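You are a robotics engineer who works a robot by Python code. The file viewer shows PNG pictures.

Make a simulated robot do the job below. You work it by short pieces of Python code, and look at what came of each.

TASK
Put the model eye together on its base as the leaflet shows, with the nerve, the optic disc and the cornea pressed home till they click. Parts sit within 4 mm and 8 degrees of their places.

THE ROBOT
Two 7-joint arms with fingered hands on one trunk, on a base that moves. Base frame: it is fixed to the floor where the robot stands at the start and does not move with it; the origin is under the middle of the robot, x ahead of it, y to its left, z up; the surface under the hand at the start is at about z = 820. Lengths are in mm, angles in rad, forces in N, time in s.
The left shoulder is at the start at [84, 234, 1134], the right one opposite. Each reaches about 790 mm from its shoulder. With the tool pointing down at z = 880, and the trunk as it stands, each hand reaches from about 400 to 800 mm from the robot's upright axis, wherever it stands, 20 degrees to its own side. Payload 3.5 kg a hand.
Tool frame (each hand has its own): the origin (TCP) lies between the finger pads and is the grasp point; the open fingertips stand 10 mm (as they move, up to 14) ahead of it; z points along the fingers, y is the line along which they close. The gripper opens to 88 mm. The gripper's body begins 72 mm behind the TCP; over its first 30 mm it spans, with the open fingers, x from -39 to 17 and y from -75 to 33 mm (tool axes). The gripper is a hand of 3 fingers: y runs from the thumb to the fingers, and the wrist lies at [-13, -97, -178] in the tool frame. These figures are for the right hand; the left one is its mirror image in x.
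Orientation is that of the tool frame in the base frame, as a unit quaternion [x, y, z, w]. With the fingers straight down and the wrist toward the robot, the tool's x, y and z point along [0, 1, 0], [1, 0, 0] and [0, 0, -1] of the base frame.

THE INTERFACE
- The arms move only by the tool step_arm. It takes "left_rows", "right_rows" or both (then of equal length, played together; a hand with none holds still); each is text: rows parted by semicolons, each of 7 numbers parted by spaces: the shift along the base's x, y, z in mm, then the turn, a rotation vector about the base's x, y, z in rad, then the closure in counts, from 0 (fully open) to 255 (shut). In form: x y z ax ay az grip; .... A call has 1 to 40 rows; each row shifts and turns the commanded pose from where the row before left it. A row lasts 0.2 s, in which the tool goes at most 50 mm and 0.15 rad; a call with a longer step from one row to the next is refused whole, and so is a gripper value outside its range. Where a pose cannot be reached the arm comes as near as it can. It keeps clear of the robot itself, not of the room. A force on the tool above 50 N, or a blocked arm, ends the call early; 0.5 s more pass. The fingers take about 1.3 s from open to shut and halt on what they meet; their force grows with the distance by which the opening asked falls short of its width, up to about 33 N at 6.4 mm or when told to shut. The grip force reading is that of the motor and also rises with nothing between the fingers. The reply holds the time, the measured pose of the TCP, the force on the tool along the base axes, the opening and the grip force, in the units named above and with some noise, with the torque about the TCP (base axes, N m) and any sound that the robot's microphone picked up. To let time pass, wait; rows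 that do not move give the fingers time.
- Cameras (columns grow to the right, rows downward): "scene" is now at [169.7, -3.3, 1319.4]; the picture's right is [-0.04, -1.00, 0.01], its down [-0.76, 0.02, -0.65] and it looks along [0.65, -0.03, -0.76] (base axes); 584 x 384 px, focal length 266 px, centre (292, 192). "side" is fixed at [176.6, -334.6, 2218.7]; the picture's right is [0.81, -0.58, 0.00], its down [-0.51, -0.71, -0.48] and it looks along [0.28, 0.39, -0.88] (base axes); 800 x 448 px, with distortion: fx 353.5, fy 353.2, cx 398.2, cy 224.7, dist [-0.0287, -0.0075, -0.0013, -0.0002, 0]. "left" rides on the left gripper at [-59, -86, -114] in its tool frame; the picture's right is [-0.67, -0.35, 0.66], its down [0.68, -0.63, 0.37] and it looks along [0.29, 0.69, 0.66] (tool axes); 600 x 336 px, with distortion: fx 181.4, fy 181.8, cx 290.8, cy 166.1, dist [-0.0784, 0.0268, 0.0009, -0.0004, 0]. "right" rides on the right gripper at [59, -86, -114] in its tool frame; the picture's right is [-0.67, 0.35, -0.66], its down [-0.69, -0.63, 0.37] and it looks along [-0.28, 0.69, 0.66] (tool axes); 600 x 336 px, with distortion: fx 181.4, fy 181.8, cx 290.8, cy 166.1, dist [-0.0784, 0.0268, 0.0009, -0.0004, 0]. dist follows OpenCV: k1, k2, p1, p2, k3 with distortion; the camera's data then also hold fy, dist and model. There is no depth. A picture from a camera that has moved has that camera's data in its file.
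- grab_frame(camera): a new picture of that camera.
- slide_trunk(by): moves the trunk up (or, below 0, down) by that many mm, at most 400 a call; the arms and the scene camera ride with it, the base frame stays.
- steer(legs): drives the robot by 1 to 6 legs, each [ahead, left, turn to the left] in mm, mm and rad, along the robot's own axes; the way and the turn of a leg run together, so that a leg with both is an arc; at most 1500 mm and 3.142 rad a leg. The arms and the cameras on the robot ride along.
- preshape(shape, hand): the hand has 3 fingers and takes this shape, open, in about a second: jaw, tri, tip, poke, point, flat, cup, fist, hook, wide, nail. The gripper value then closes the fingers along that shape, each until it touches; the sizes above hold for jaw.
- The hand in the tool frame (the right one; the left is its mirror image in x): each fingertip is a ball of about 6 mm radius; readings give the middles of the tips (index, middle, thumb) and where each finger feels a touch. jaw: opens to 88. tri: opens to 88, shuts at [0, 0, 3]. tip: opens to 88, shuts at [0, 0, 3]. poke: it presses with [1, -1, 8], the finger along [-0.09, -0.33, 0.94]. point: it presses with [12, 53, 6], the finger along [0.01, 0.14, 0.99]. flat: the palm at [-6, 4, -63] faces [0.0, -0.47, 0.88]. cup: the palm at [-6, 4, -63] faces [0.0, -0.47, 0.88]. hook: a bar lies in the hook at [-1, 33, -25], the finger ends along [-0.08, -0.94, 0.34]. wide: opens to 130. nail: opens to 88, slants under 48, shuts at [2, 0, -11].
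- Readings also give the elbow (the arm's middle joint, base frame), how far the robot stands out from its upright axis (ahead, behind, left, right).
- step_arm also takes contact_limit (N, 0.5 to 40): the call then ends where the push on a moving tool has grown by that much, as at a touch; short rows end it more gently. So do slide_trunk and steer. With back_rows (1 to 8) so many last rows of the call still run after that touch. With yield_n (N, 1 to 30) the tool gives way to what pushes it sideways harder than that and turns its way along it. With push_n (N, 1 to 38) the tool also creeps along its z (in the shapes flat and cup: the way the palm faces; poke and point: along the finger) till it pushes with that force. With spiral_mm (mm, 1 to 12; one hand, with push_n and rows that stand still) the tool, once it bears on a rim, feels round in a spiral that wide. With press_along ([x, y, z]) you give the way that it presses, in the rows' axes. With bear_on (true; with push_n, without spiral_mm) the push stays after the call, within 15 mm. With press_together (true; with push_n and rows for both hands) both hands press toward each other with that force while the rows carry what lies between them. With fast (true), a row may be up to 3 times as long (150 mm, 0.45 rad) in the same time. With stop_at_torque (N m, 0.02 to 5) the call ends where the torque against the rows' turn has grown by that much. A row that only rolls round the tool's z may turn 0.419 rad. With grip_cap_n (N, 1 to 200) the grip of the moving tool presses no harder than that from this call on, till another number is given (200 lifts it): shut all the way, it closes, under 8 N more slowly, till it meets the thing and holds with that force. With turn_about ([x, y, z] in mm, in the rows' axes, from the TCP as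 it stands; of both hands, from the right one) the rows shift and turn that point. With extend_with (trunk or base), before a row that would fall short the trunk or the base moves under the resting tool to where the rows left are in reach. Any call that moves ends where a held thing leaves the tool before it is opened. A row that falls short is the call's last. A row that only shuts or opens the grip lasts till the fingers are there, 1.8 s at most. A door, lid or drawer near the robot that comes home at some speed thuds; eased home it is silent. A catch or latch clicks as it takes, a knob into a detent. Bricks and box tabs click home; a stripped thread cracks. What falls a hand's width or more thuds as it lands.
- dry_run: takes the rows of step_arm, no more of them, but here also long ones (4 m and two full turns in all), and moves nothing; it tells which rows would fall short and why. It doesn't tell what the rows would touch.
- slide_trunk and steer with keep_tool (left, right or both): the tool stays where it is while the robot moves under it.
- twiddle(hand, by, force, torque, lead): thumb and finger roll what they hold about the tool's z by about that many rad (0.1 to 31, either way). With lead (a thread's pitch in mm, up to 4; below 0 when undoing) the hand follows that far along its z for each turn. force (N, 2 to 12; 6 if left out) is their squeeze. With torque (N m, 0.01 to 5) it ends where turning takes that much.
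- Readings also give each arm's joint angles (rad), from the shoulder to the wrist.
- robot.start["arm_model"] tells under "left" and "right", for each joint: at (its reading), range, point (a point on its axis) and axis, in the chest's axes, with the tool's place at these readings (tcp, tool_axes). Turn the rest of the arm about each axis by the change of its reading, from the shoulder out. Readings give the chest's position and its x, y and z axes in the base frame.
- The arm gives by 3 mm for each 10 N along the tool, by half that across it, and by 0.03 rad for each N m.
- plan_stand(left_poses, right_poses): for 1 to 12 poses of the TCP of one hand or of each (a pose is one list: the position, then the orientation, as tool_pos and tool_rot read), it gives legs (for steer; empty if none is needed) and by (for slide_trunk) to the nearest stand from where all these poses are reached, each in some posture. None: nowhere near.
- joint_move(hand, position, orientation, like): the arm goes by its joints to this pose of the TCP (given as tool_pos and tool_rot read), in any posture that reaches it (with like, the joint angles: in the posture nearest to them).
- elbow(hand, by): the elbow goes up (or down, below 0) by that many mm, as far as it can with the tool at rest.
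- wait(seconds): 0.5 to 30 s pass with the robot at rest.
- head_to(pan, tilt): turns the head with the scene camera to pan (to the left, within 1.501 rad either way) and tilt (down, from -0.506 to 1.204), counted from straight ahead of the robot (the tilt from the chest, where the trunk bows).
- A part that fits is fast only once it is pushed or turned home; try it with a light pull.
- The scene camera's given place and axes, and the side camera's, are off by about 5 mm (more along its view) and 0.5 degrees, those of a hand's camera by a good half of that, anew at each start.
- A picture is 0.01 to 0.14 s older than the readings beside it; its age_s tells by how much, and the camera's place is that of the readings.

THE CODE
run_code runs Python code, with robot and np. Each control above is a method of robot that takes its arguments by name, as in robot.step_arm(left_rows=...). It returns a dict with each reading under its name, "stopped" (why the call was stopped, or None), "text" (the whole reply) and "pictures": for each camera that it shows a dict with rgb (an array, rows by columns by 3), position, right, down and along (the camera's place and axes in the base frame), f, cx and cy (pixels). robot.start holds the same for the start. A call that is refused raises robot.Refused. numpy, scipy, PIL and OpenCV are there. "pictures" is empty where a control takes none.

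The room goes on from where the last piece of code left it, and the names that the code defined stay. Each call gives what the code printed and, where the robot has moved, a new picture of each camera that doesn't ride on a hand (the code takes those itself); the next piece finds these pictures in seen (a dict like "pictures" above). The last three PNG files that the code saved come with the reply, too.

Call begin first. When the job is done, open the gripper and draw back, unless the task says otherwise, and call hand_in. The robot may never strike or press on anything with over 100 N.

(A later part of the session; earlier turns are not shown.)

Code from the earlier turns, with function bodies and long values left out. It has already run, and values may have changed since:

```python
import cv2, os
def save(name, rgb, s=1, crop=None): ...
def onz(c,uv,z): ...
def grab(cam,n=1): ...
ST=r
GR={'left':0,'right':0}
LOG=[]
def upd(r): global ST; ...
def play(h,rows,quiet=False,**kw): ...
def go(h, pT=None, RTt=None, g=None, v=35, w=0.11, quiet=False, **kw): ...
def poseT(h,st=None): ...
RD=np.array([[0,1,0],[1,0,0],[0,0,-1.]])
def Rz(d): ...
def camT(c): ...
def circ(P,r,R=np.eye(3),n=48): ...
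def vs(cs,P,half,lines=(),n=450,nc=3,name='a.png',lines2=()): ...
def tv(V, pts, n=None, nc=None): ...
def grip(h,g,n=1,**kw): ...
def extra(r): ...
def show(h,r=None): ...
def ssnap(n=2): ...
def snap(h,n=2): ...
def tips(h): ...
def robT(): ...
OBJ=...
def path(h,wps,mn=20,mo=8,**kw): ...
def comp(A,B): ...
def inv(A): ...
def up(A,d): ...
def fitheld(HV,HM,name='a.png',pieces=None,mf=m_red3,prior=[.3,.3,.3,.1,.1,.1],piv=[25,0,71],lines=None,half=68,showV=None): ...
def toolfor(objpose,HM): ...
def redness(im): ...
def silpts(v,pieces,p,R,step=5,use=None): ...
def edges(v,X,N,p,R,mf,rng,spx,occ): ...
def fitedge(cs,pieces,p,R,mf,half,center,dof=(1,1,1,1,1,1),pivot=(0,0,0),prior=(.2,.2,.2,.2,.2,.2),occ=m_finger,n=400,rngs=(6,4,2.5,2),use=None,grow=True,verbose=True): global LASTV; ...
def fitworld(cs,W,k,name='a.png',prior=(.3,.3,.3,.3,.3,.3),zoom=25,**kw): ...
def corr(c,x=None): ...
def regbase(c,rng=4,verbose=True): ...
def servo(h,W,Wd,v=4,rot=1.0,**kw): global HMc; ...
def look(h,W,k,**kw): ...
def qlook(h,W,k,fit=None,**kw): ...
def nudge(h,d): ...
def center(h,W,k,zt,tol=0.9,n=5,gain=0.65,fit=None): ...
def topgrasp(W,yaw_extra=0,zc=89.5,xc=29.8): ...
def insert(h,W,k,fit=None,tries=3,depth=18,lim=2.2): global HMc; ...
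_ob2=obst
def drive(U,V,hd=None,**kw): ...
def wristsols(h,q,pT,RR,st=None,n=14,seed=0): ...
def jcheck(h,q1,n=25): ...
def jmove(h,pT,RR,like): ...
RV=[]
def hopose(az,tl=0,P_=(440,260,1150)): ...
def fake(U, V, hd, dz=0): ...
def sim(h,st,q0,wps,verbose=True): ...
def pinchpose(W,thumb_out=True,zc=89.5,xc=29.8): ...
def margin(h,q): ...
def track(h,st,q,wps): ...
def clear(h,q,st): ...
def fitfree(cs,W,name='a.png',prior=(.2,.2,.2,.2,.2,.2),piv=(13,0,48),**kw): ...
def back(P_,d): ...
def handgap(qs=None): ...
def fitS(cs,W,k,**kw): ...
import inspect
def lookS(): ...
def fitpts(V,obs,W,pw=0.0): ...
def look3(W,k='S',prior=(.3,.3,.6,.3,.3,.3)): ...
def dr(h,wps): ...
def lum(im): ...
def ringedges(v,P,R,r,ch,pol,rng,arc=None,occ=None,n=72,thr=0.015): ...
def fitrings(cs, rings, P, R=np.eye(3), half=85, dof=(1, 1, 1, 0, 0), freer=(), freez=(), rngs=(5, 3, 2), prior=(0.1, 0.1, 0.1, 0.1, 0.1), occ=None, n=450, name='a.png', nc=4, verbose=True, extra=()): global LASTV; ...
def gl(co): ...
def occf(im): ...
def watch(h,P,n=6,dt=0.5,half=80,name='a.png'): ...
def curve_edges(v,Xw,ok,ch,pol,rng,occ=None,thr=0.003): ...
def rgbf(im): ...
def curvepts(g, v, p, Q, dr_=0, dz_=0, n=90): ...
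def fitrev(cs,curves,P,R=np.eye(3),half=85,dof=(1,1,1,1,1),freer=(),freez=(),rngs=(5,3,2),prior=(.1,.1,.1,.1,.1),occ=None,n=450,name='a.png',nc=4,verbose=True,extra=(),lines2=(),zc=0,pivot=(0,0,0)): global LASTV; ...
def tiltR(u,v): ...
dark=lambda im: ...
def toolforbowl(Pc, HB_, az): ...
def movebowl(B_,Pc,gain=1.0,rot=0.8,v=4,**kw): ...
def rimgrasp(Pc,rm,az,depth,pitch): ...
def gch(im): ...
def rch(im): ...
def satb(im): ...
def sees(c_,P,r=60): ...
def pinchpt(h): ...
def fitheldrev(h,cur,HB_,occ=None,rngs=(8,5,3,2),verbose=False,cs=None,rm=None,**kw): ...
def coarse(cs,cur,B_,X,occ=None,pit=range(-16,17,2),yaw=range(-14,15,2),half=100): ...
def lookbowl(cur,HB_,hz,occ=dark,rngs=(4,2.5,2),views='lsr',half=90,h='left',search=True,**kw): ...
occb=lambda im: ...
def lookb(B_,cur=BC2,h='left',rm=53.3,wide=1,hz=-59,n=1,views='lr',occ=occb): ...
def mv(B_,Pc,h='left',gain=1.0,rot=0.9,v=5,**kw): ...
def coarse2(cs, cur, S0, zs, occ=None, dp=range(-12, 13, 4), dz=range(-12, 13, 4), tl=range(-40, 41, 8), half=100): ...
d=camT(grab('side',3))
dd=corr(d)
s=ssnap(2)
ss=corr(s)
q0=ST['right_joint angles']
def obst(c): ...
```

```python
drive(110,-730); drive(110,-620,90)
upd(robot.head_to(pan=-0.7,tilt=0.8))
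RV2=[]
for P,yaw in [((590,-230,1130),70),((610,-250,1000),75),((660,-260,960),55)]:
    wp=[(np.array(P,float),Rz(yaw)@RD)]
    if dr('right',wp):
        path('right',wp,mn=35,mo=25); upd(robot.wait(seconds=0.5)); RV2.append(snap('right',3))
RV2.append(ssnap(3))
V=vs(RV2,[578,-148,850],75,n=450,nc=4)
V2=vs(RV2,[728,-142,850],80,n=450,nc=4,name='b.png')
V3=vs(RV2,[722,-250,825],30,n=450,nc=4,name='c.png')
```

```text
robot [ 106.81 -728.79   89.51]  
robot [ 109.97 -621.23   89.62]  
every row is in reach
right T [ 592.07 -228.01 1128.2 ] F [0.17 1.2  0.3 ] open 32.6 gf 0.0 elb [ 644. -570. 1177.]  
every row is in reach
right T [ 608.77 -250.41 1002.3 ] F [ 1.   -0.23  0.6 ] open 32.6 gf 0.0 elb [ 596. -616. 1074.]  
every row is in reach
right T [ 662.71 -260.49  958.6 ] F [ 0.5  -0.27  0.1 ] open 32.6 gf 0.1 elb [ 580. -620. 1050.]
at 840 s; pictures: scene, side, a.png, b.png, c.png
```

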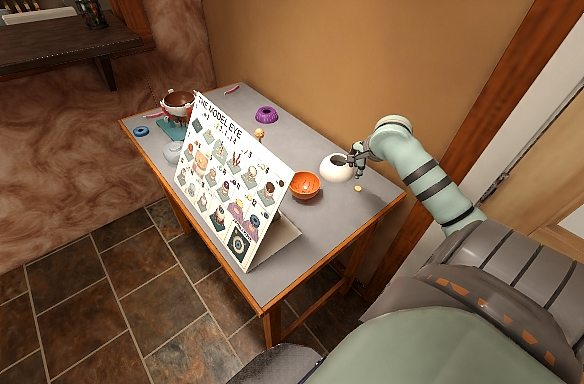

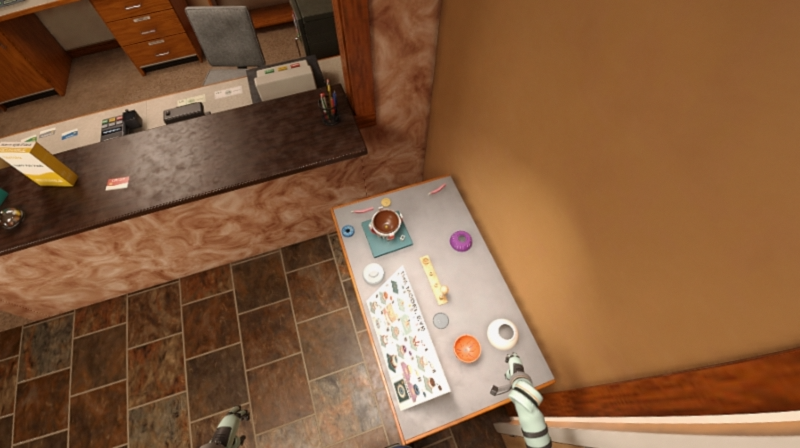

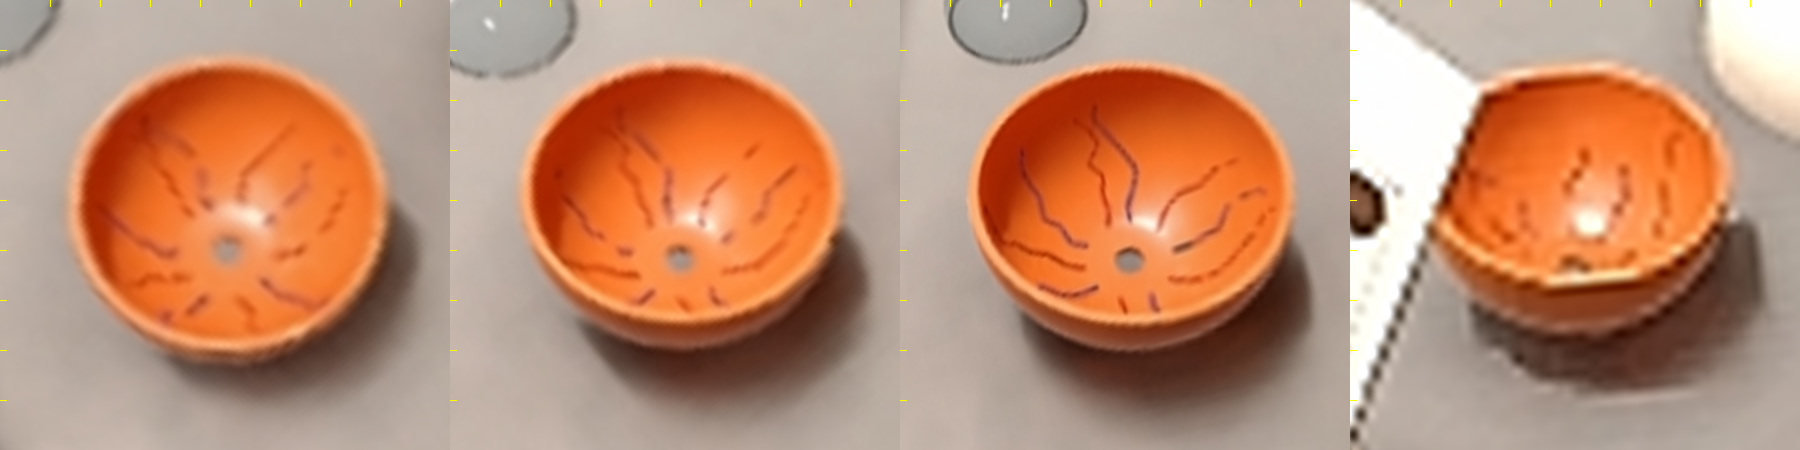

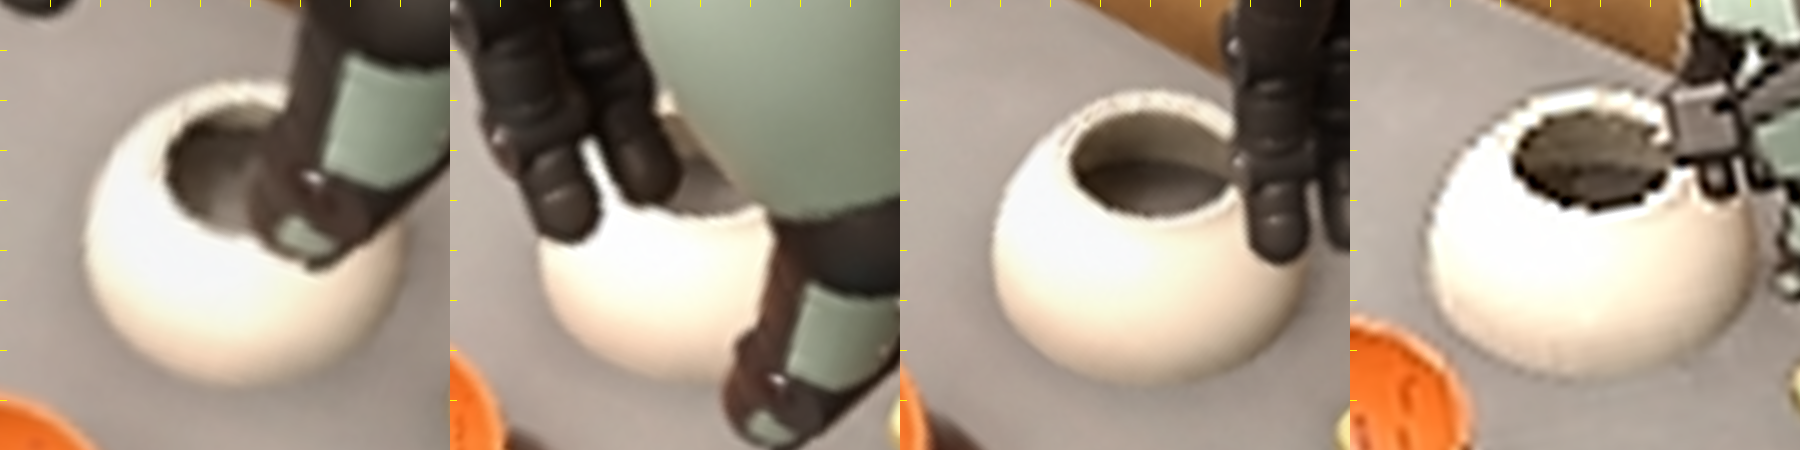

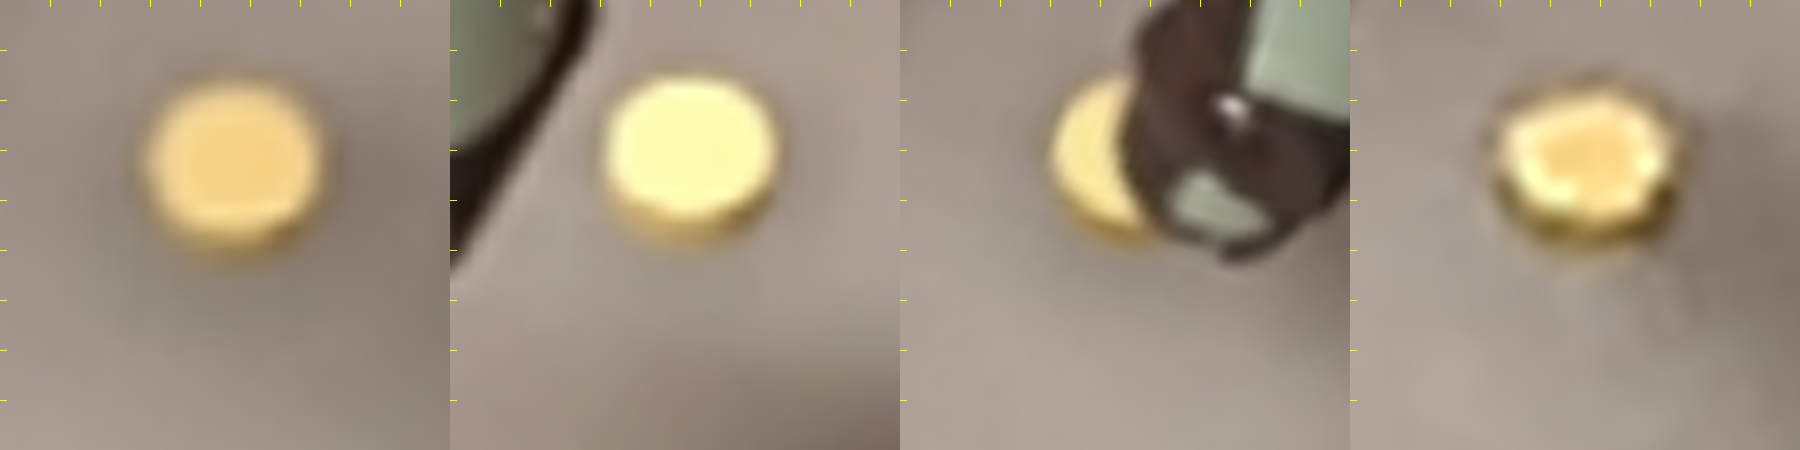

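```python
def bch(im): return -np.asarray(im,np.float32)[...,2]/255.
def gpos(im): return np.asarray(im,np.float32)[...,1]/255.
RCUR=[dict(r=50.5,ch=satb,pol=1,arc=(-1,0.1)),dict(r=47,ch=gpos,pol=-1,arc=(-1,0.6)),dict(r=50.5,z=0,sph=(-35,-3),ch=satb,pol=1)]
old=[c_ for c_ in RV if sees(c_,[578,-148,850])]; print(len(old))
Br=fitrev(RV2[:3]+old,RCUR,[578,-148,866],dof=(1,1,1,0,0),freer=(0,1,2),freez=(2,),rngs=(6,4,3,2),zc=-15,half=70,n=420)
print(tv(V,[(226,249),(680,258),(1129,260),None]))
```

```text
4
fit [ 580.15 -147.94  874.85] axis deg [0. 0.] r [np.float64(46.2), np.float64(46.7), np.float64(49.9)] z [np.float64(0.0), np.float64(0.0), np.float64(-0.8)] med px 0.32 n [105, 134, 144, 145, 74, 83, 133]
[ 579.23 -148.6   828.03    1.03]
at 840 s; pictures: a.png
```

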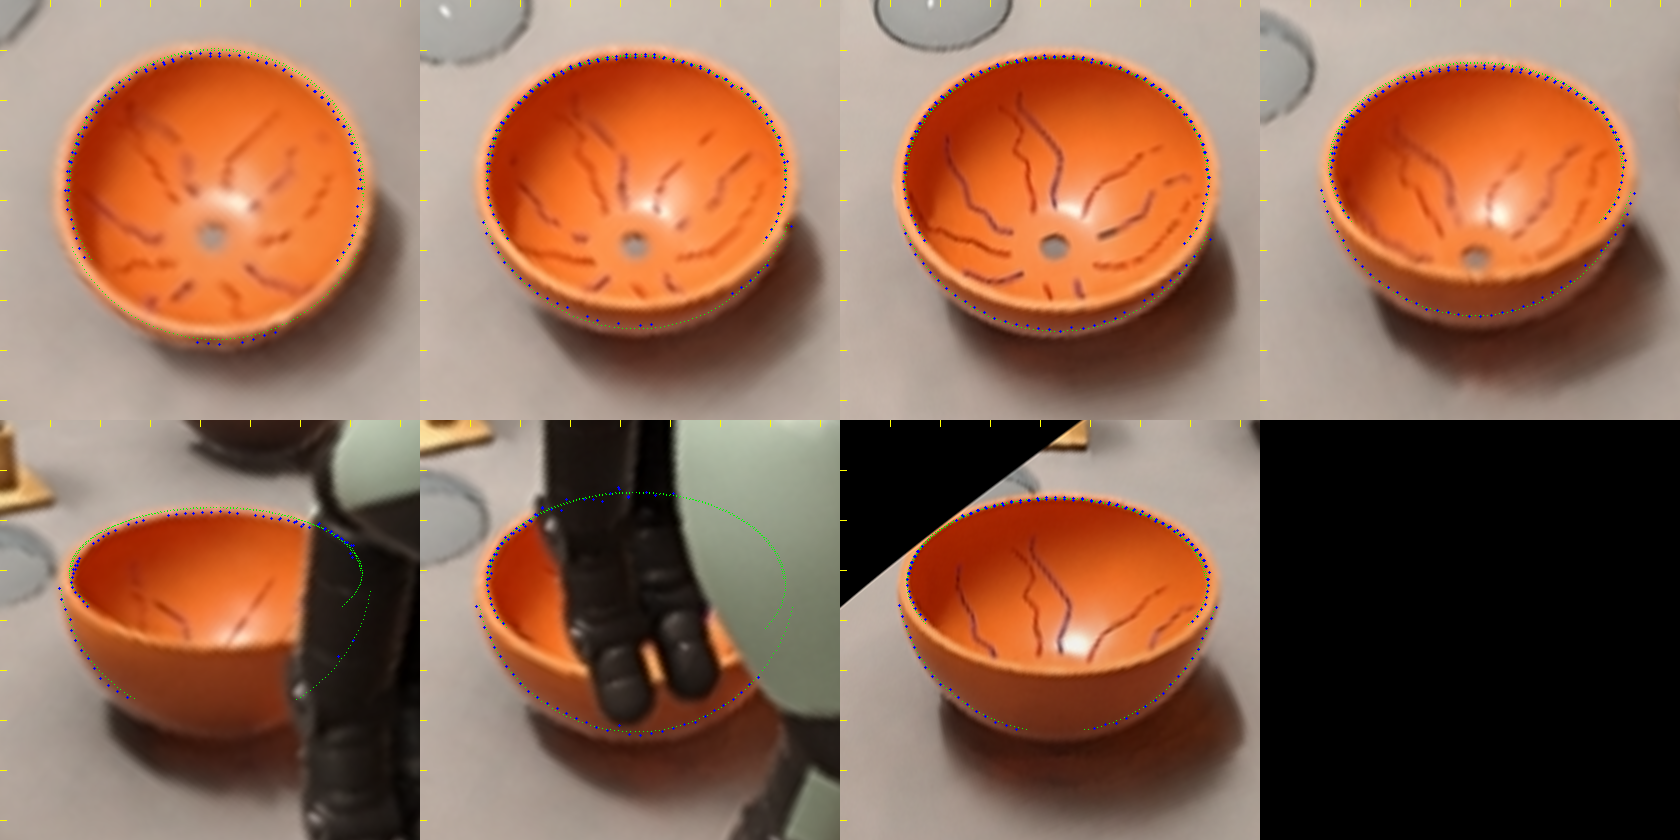

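```python
OBJ['retina']=[580,-148,51,875]; RET=np.array([580,-148.2,874.])
R_=Rz(78)@RD
path('right',[(RET+[0,0,75],R_)],mn=20,mo=15)
upd(robot.preshape(shape='wide',hand='right')); GR['right']=0
grip('right',15,n=1); print(ST['right_fingertips'])
SKIP={'retina'}
G=(RET+R_@[2,0,0]+[0,0,-8],R_)
path('right',[up(G,22)],mn=15,v=12)
e_=up(G,22)[0]-poseT('right')[0]
r=go('right',*G,v=4,contact_limit=3)
e_=G[0]-poseT('right')[0]; print(e_)
if np.linalg.norm(e_)>1.2: nudge('right',e_*0.8); print(G[0]-poseT('right')[0])
grip('right',35,n=2); print(ST['right_fingertips'],ST.get('right_touch'))
rc=snap('right',3); s=ssnap(3); d=camT(grab('side',3))
V=vs([rc,s,d],RET,85,n=600,lines=[circ(RET,50.3)],lines2=[circ(t,6) for t in tips('right')])
```

```text
right T [ 578.37 -147.82  949.2 ] F [-0.16  0.89  0.5 ] open 32.6 gf 0.0 elb [ 570. -525. 1053.]  
[[4.6, 65.2, -9.3], [-9.7, 67.2, -8.0], [-0.2, -67.3, -8.9]]
right T [ 577.32 -145.31  887.1 ] F [-0.73  0.72  0.1 ] open 123.0 gf 0.1 elb [ 552. -531. 1035.]  
right T [ 580.64 -148.09  866.1 ] F [-0.46  0.49 -0.6 ] open 123.0 gf 0.1 elb [ 548. -533. 1030.]  
[-2.59  0.3  -0.1 ]
[ 0.79  0.15 -1.  ]
[[4.9, 60.7, -4.9], [-8.7, 62.2, -4.1], [0.6, -60.9, -6.2]] None
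at 849 s; pictures: scene, side, a.png
```

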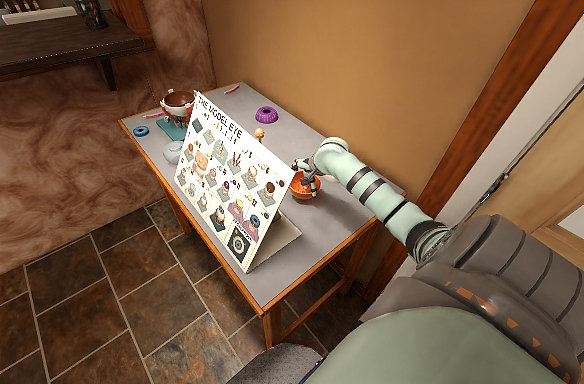

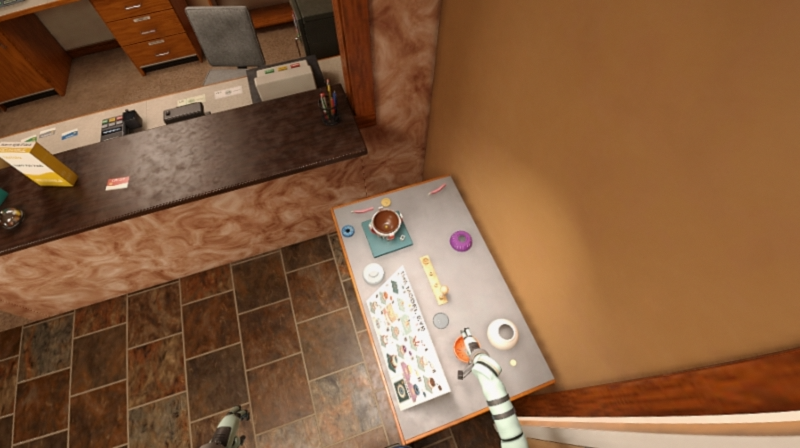

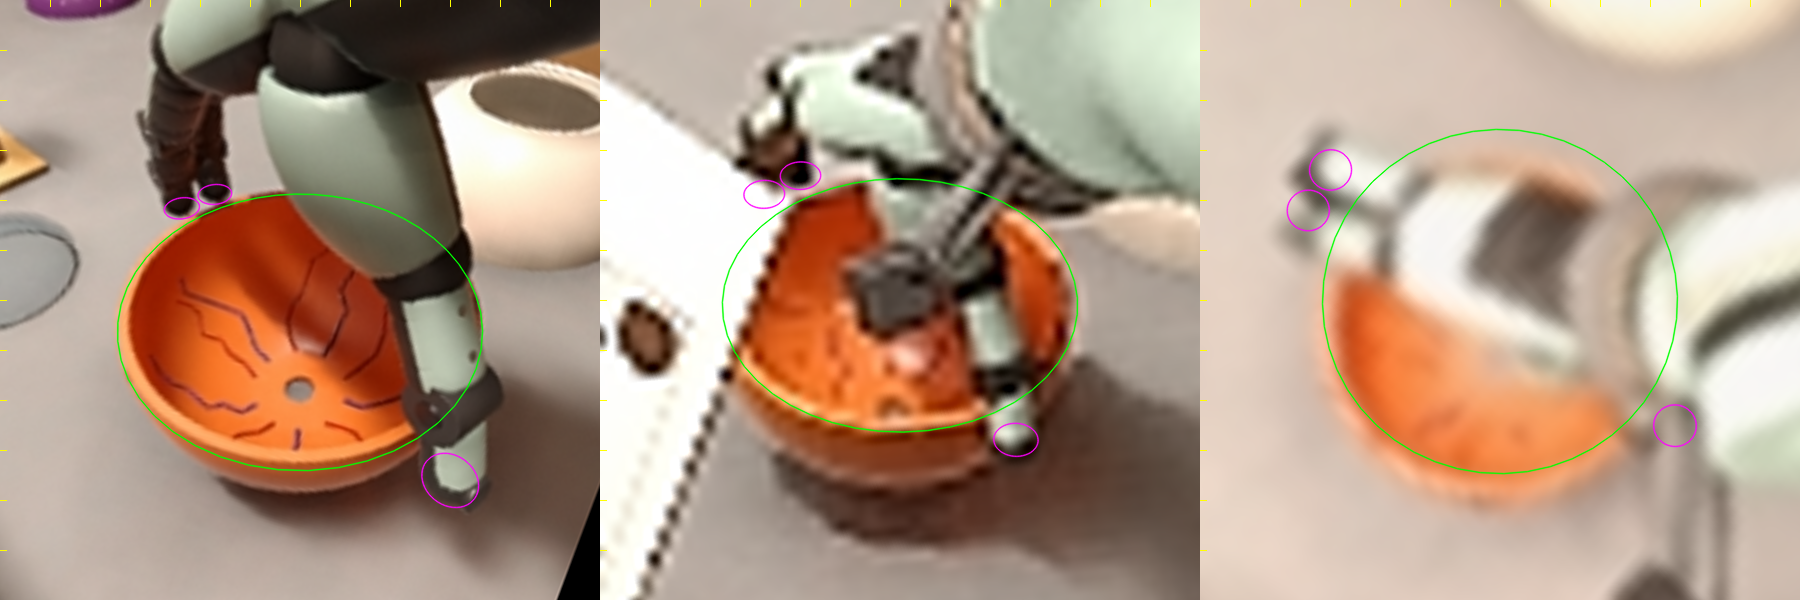

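```python
grip('right',35,n=1,grip_cap_n=200)
for g in (46,53,60,67):
    grip('right',g,n=2); print(g,ST['right_opening'],ST['right_finger_force'],ST['right_fingertips'],ST.get('right_touch'),ST['right_mean force'])
    if ST['right_finger_force']>8: break
rc=snap('right',3); s=ssnap(3)
V=vs([rc,s],RET,85,n=600,lines=[circ(RET,50.3)],lines2=[circ(t,6) for t in tips('right')])
```

```text
46 107.9 0.1 [[4.6, 59.1, -3.8], [-9.1, 58.6, -2.5], [-0.2, -60.3, -4.1]] None [-0.16, -0.07, 0.5]
53 104.9 0.1 [[4.2, 57.5, -1.4], [-9.2, 58.7, -0.9], [0.8, -58.1, -2.9]] None [-0.12, 0.14, 0.14]
60 100.2 8.9 [[5.0, 54.5, -0.9], [-10.3, 54.3, 0.3], [0.1, -52.7, -1.0]] [[3.3, 49.8, -1.0], [-9.4, 49.9, -0.7], [0.3, -49.1, -0.5]] [0.3, 0.26, 0.27]
at 853 s; pictures: scene, side, a.png
```

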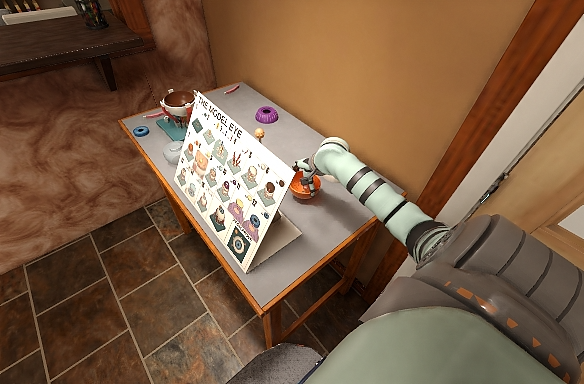

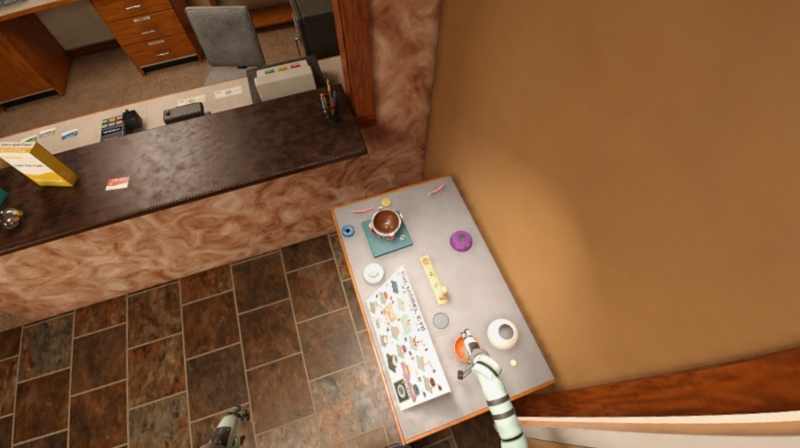

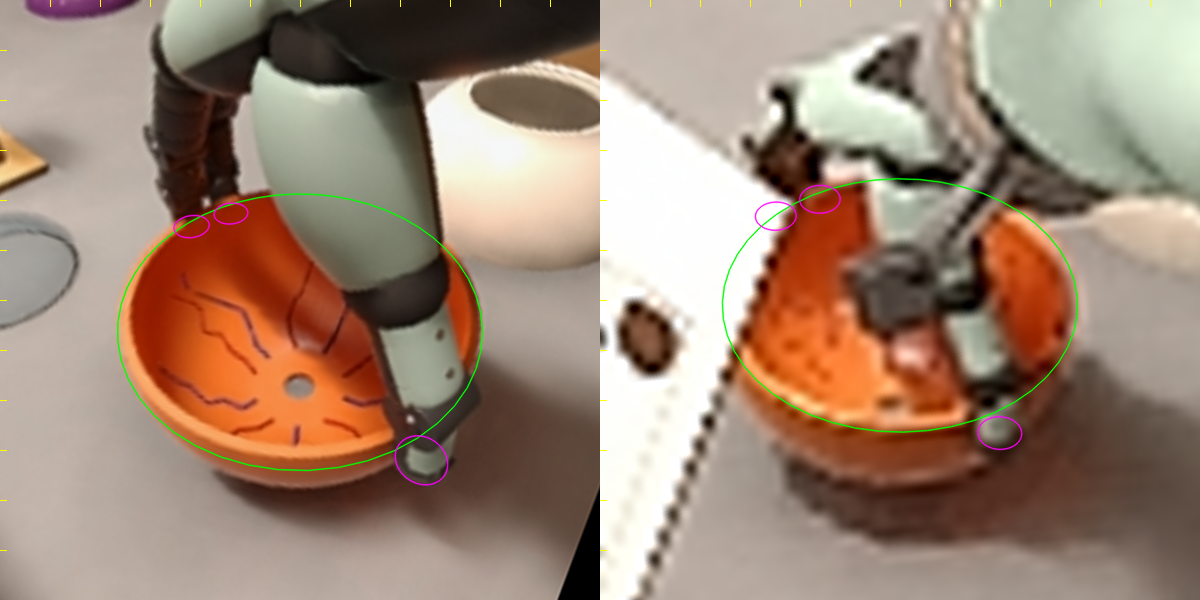

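```python
grip('right',63,n=2); show('right')
r=go('right',poseT('right')[0]+[0,0,15],None,v=4)
RCUR=[dict(r=50.3,ch=rgbf,pol=0,arc=(0.3,1)),dict(r=46.7,ch=gpos,pol=-1),dict(r=50.0,z=-1,sph=(-40,-3),ch=satb,pol=1)]
notor=lambda im: cv2.erode(((satb(im)<0.25)&((lum(im)<0.33)|(np.asarray(im,float)[...,1]>np.asarray(im,float)[...,0]-3))).astype(np.uint8),np.ones((3,3)))
HR=(np.array([-2,0,-7.]),RD.T@Rz(0))
HR=comp(inv(poseT('right')),(RET+[0,0,15],np.eye(3)))
for i in range(5):
    upd(robot.wait(seconds=1.5)); B,HR=fitheldrev('right',RCUR,HR,occ=notor,rngs=(5,3,2)); print(ST['right_finger_force'])
```

```text
right T [ 577.32 -147.81  867.1 ] F [ 0.08 -0.29 -0.5 ] open 100.1 gf 8.4 elb [ 547. -532. 1028.]  ['left_mean force: [-0.03, -0.03, -0.06]', 'right_mean force: [-0.08, -0.29, 0.87]', 'right_touch: [[4.1, 50.5, -1.6], [-9.2, 49.9, -0.6], [-0.9, -48.9, -1.0]]']
right T [ 577.38 -148.    881.1 ] F [-0.47  0.17 -0.5 ] open 98.0 gf 5.8 elb [ 548. -530. 1032.]  ['right_touch: [[3.6, 48.4, -1.3], [-8.9, 48.6, -0.2], [-1.3, -48.4, -1.6]]']
  world [ 580.49 -149.52  891.6 ] axis [-0.78  2.13] | tool [ -3.38  -0.77 -10.67] [ 0.01  0.03 -1.  ] pinch r 3.8 z -9.9 [[3.5, 49.1, -1.3], [-9.6, 49.3, 0.1], [-0.8, -48.7, -0.7]]
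3.6
  world [ 582.05 -146.99  889.27] axis [-7.41  7.3 ] | tool [-4.37  2.04 -8.14] [ 0.15  0.1  -0.98] pinch r 6.0 z -10.0 None
0.0
  world [ 586.08 -144.09  881.94] axis [-6.52  8.9 ] | tool [-7.65  5.73 -0.8 ] [ 0.14  0.13 -0.98] pinch r 9.7 z -2.9 None
0.1
  world [ 587.61 -142.43  876.81] axis [0.31 7.23] | tool [-8.76  7.69  4.33] [ 0.01  0.12 -0.99] pinch r 11.8 z 1.0 None
0.1
  world [ 587.54 -142.41  876.92] axis [0.51 7.14] | tool [-8.69  7.7   4.23] [ 0.01  0.12 -0.99] pinch r 11.7 z 0.9 None
0.0
at 863 s; pictures: scene, side, a.png
```

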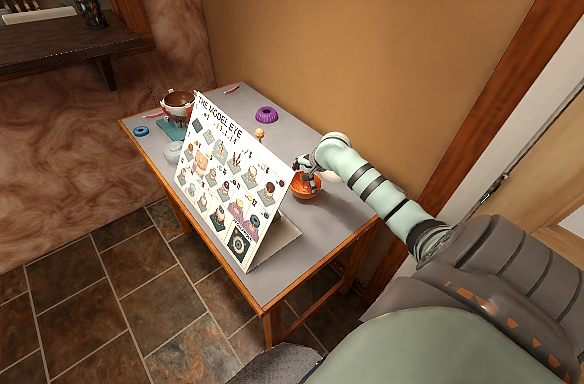

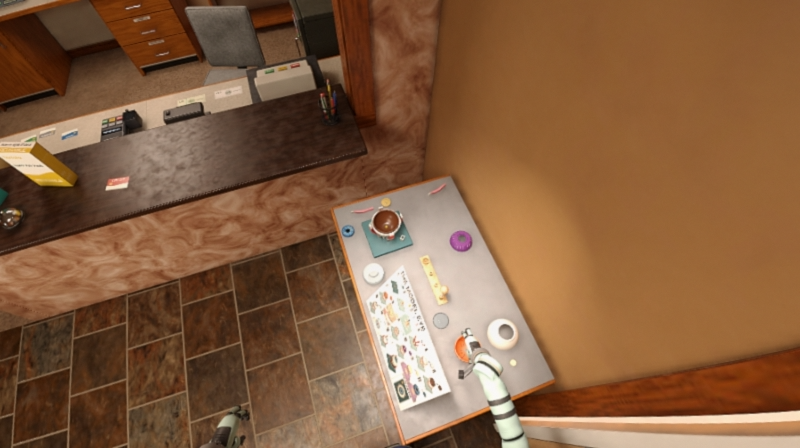

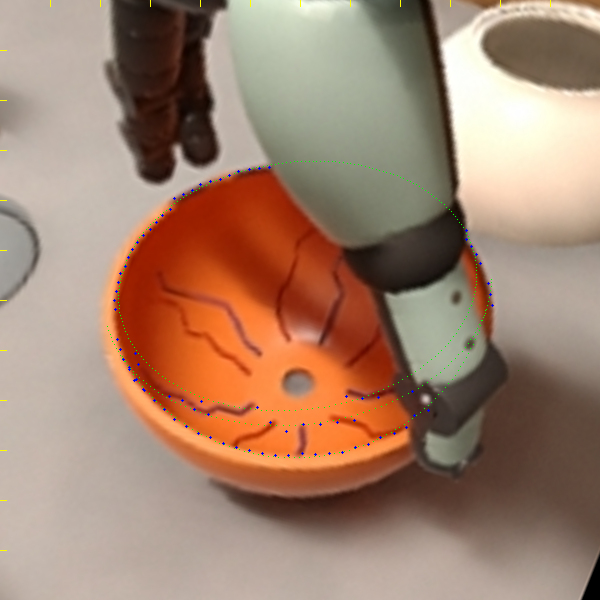

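```python
grip('right',30,n=2)
rc=snap('right',3)
B=fitrev([rc],RCUR,[580,-148,874],dof=(1,1,0,0,0),rngs=(7,5,3,2),zc=-15,n=600,occ=notor,prior=(.03,)*5,name='b.png')
RET=B[0].copy()
G=(RET+R_@[2,0,0]+[0,0,-8],R_)
r=go('right',*G,v=4,contact_limit=3)
e_=G[0]-poseT('right')[0]
if np.linalg.norm(e_)>1.2: nudge('right',e_*0.7)
print(G[0]-poseT('right')[0])
grip('right',50,n=2,grip_cap_n=15); grip('right',255,n=3); show('right')
HR=comp(inv(poseT('right')),(RET,np.eye(3)))
for i in range(3):
    upd(robot.wait(seconds=1.0)); B,HR=fitheldrev('right',RCUR,HR,occ=notor,rngs=(5,3,2)); print(ST['right_finger_force'],ST['right_opening'],ST['right_mean force'])
```

```text
fit [ 582.65 -147.05  874.  ] axis deg [0. 0.] r [np.float64(50.3), np.float64(46.7), np.float64(50.0)] z [np.float64(0.0), np.float64(0.0), np.float64(-1.0)] med px 0.41 n [103]
right T [ 581.22 -147.6   867.5 ] F [-0.23  0.77  0.1 ] open 115.2 gf 0.0 elb [ 546. -533. 1028.]  
[ 0.23 -1.62  0.6 ]
right T [ 580.81 -145.85  868.  ] F [0.19 0.78 4.6 ] open 91.7 gf 15.2 elb [ 544. -530. 1025.]  ['left_mean force: [0.14, 0.0, 0.12]', 'right_mean force: [0.15, 0.36, 2.47]', 'right_touch: [[5.5, 47.0, -4.3], [-9.2, 48.6, 1.4], [-0.4, -50.7, -4.0]]']
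  world [ 582.34 -148.97  878.94] axis [-0.16  3.15] | tool [ -2.09  -2.6  -10.86] [ 0.02  0.06 -1.  ] pinch r 2.9 z -8.0 [[4.4, 46.9, -4.1], [-9.4, 48.3, 0.9], [0.1, -49.9, -3.9]]
15.5 91.1 [0.52, 0.75, 5.13]
  world [ 582.14 -149.2   879.16] axis [-0.07  3.05] | tool [ -1.99  -2.73 -11.07] [ 0.01  0.06 -1.  ] pinch r 2.6 z -8.3 [[6.0, 46.1, -3.5], [-8.1, 48.2, 0.7], [0.0, -50.3, -4.0]]
14.4 91.6 [0.46, 0.81, 5.08]
  world [ 582.23 -149.12  879.19] axis [0.34 3.27] | tool [ -1.97  -2.68 -11.1 ] [ 0.01  0.06 -1.  ] pinch r 2.8 z -9.0 [[5.4, 46.7, -2.6], [-9.1, 48.6, 1.2], [-0.1, -50.4, -3.2]]
15.0 91.2 [0.14, 0.52, 5.12]
at 872 s; pictures: scene, side, b.png, a.png
```

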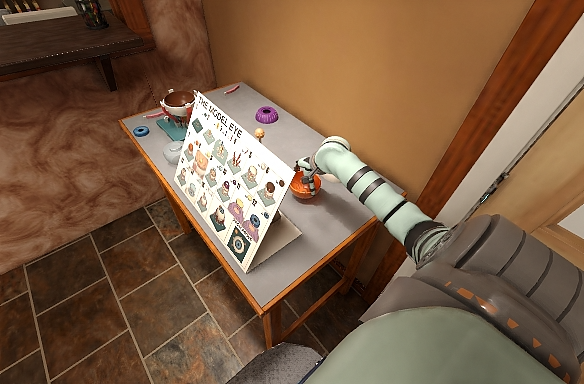

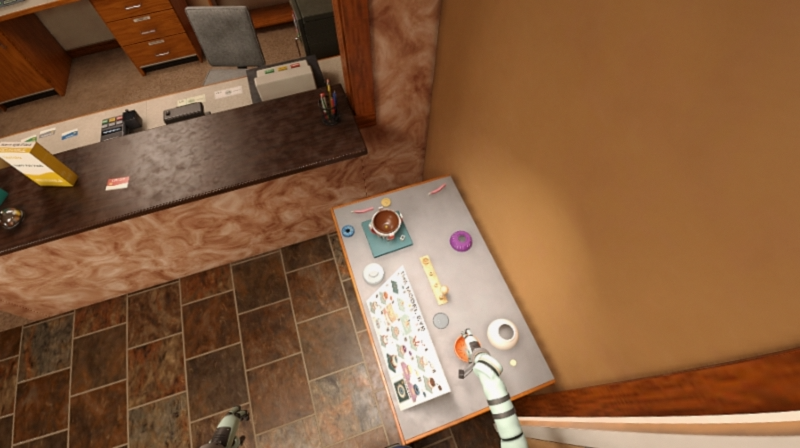

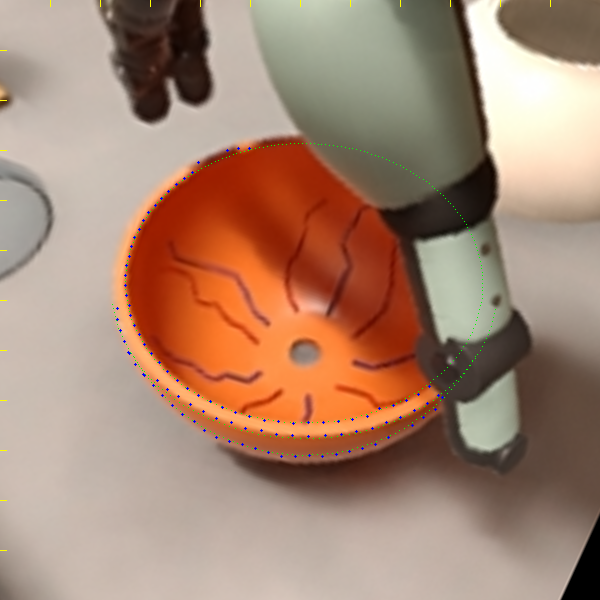

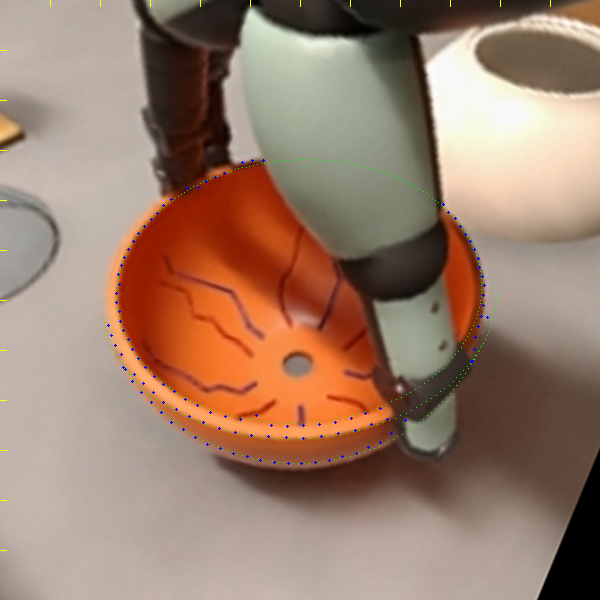

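```python
r=go('right',poseT('right')[0]+[0,0,12],None,v=3)
for i in range(6):
    upd(robot.wait(seconds=1.5)); B,HR=fitheldrev('right',RCUR,HR,occ=notor,rngs=(5,3,2)); print(ST['right_finger_force'],ST['right_opening'],ST['right_mean force'])
    if not ST.get('right_touch'): break
```

```text
right T [ 580.94 -144.87  876.1 ] F [ 0.39  0.43 -0.8 ] open 84.2 gf 15.0 elb [ 549. -529. 1031.]  ['right_touch: [-, [-9.8, 53.7, 2.3], [1.1, -43.5, 0.1]]']
  world [ 585.09 -143.37  883.48] axis [-14.42   7.67] | tool [-3.79  2.46 -7.59] [ 0.27  0.08 -0.96] pinch r 7.0 z -7.6 [None, [-9.2, 54.3, 2.3], [0.4, -43.8, 0.9]]
14.9 83.7 [-0.1, -0.08, -0.79]
  world [ 584.05 -142.47  883.19] axis [-18.76   8.98] | tool [-2.58  3.12 -7.29] [ 0.35  0.08 -0.93] pinch r 5.9 z -7.1 [None, [-10.3, 53.3, 2.1], [0.0, -44.1, 0.8]]
14.5 88.2 [-0.17, 0.07, -0.55]
  world [ 585.39 -142.19  878.72] axis [-18.     7.03] | tool [-3.74  3.63 -2.82] [ 0.33  0.05 -0.94] pinch r 5.1 z -3.2 [None, [-8.7, 51.5, 3.2], [-1.5, -45.4, 0.5]]
14.7 87.7 [-0.1, -0.21, -0.51]
  world [ 587.21 -139.39  876.02] axis [-25.13  -2.99] | tool [-5.03  6.81  0.06] [ 0.42 -0.14 -0.9 ] pinch r 8.8 z 0.9 [[0.1, 20.2, -4.9], [-5.1, 18.1, 2.1], None]
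14.7 26.2 [0.01, 0.06, -0.18]
  world [ 589.64 -136.09  872.97] axis [-21.23  -4.81] | tool [-6.62 10.5   2.91] [ 0.34 -0.16 -0.92] pinch r 11.6 z 4.4 [None, [-5.1, 7.1, 2.3], None]
14.9 5.7 [0.19, 0.17, -0.12]
  world [ 590.81 -135.31  869.61] axis [-24.53  -4.95] | tool [-7.6  11.52  6.27] [ 0.4  -0.18 -0.9 ] pinch r 11.5 z 8.5 [None, [-5.1, 5.3, 2.3], None]
14.4 5.8 [0.09, 0.08, 0.13]
at 882 s; pictures: scene, side, a.png
```

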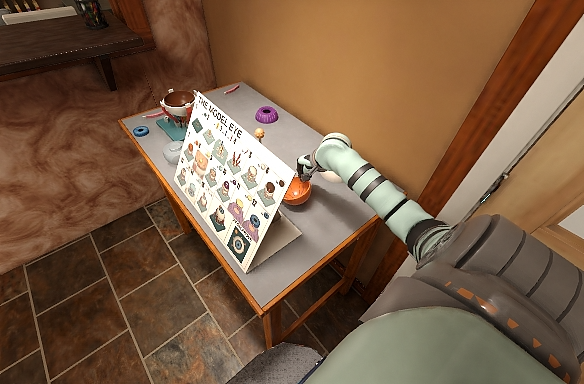

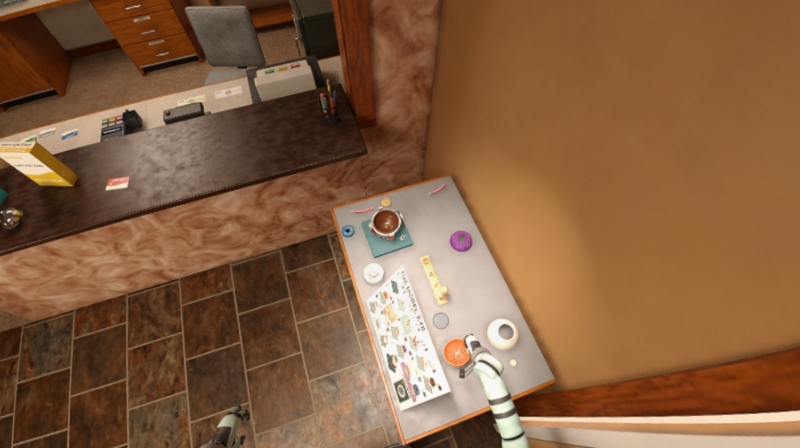

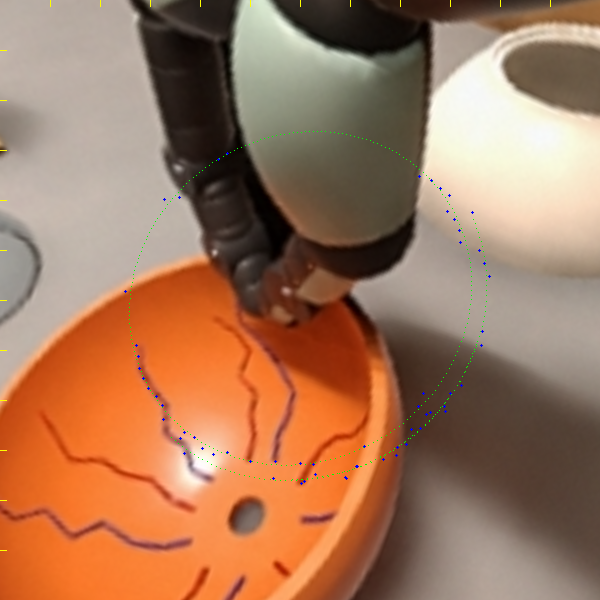

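```python
r=go('right',poseT('right')[0]+[0,0,45],None,v=10)
grip('right',15,n=2,grip_cap_n=6)
upd(robot.wait(seconds=0.5))
rc=snap('right',3); d=camT(grab('side',3)); s=ssnap(3)
Bs=fitrev([d],[dict(r=49,ch=satb,pol=1)],[540,-155,874],dof=(1,1,0,0,0),rngs=(20,12,6,4),zc=-15,name=None,prior=(.01,)*5)
B=fitrev([rc],RCUR[1:2],Bs[0],dof=(1,1,0,0,0),rngs=(9,7,5,3,2),zc=-15,n=600,occ=notor,prior=(.03,)*5,name='b.png')
V=vs([rc,d,s],B[0],110,n=600,lines=[circ(B[0],50.3)])
```

```text
right T [ 580.78 -145.02  920.7 ] F [-0.55 -0.27 -0.5 ] open 5.8 gf 14.8 elb [ 562. -526. 1043.]  ['right_touch: [-, [-5.9, 4.9, 1.9], -]']
fit [ 530.83 -173.66  874.  ] axis deg [0. 0.] r [np.float64(49.0)] z [np.float64(0.0)] med px 0.28 n [27]
fit [ 528.18 -172.54  874.  ] axis deg [0. 0.] r [np.float64(46.7)] z [np.float64(0.0)] med px 0.96 n [18]
at 886 s; pictures: scene, side, b.png, a.png
```

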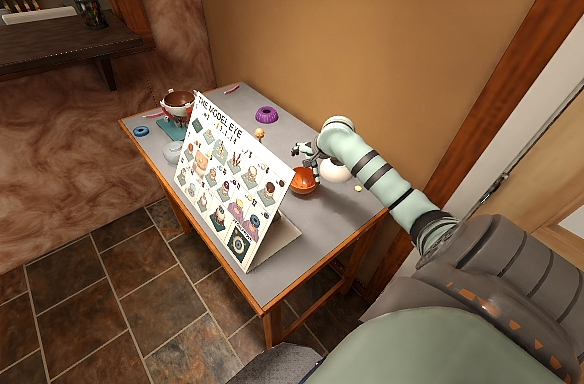

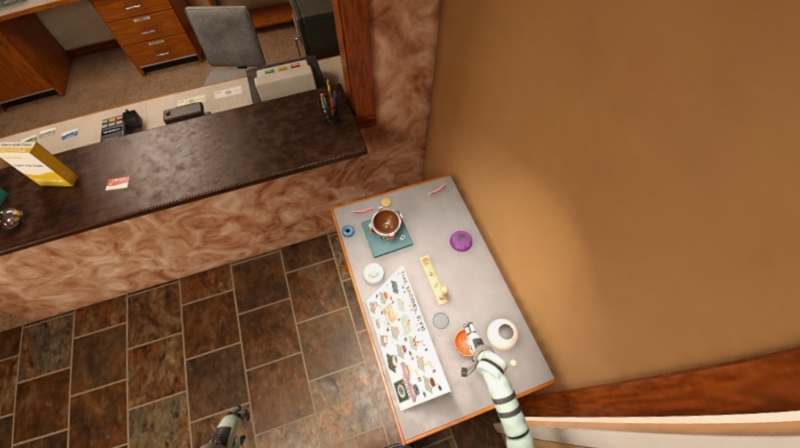

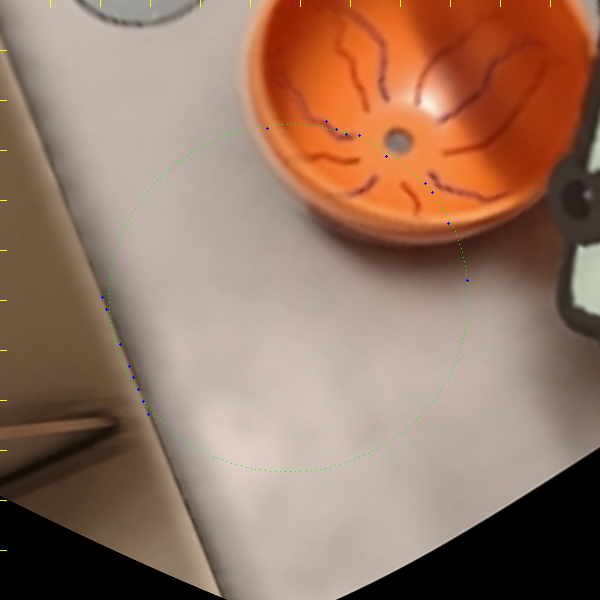

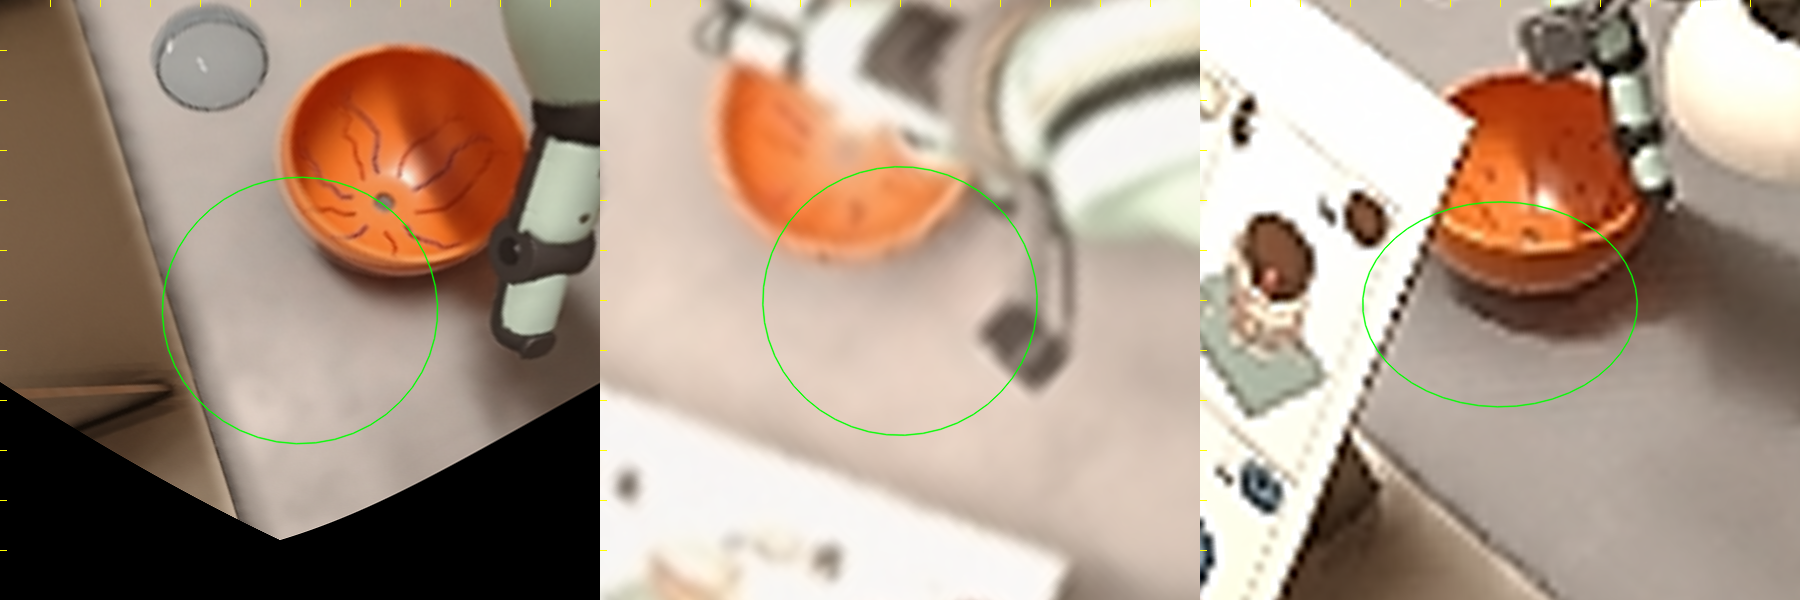

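```python
print(type(LOG),len(LOG)); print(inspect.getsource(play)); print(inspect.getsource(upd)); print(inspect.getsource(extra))
B=fitrev([rc],RCUR[1:2],[575,-125,874],dof=(1,1,0,0,0),rngs=(12,9,7,5,3,2),zc=-15,n=600,occ=notor,prior=(.03,)*5,name='b.png')
V=vs([rc,d,s],B[0],110,n=600,lines=[circ(B[0],50.3)])
```

```text
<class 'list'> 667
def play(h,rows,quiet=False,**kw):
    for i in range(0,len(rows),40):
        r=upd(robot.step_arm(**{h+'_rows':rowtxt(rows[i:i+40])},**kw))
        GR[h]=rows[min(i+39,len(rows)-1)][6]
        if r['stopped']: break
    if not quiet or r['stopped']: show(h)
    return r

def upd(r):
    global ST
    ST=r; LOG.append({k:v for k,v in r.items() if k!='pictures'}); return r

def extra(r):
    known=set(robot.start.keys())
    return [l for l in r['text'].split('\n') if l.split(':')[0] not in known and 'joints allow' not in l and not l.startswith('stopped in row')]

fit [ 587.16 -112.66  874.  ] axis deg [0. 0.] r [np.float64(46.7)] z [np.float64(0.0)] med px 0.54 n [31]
at 886 s; pictures: b.png, a.png
```

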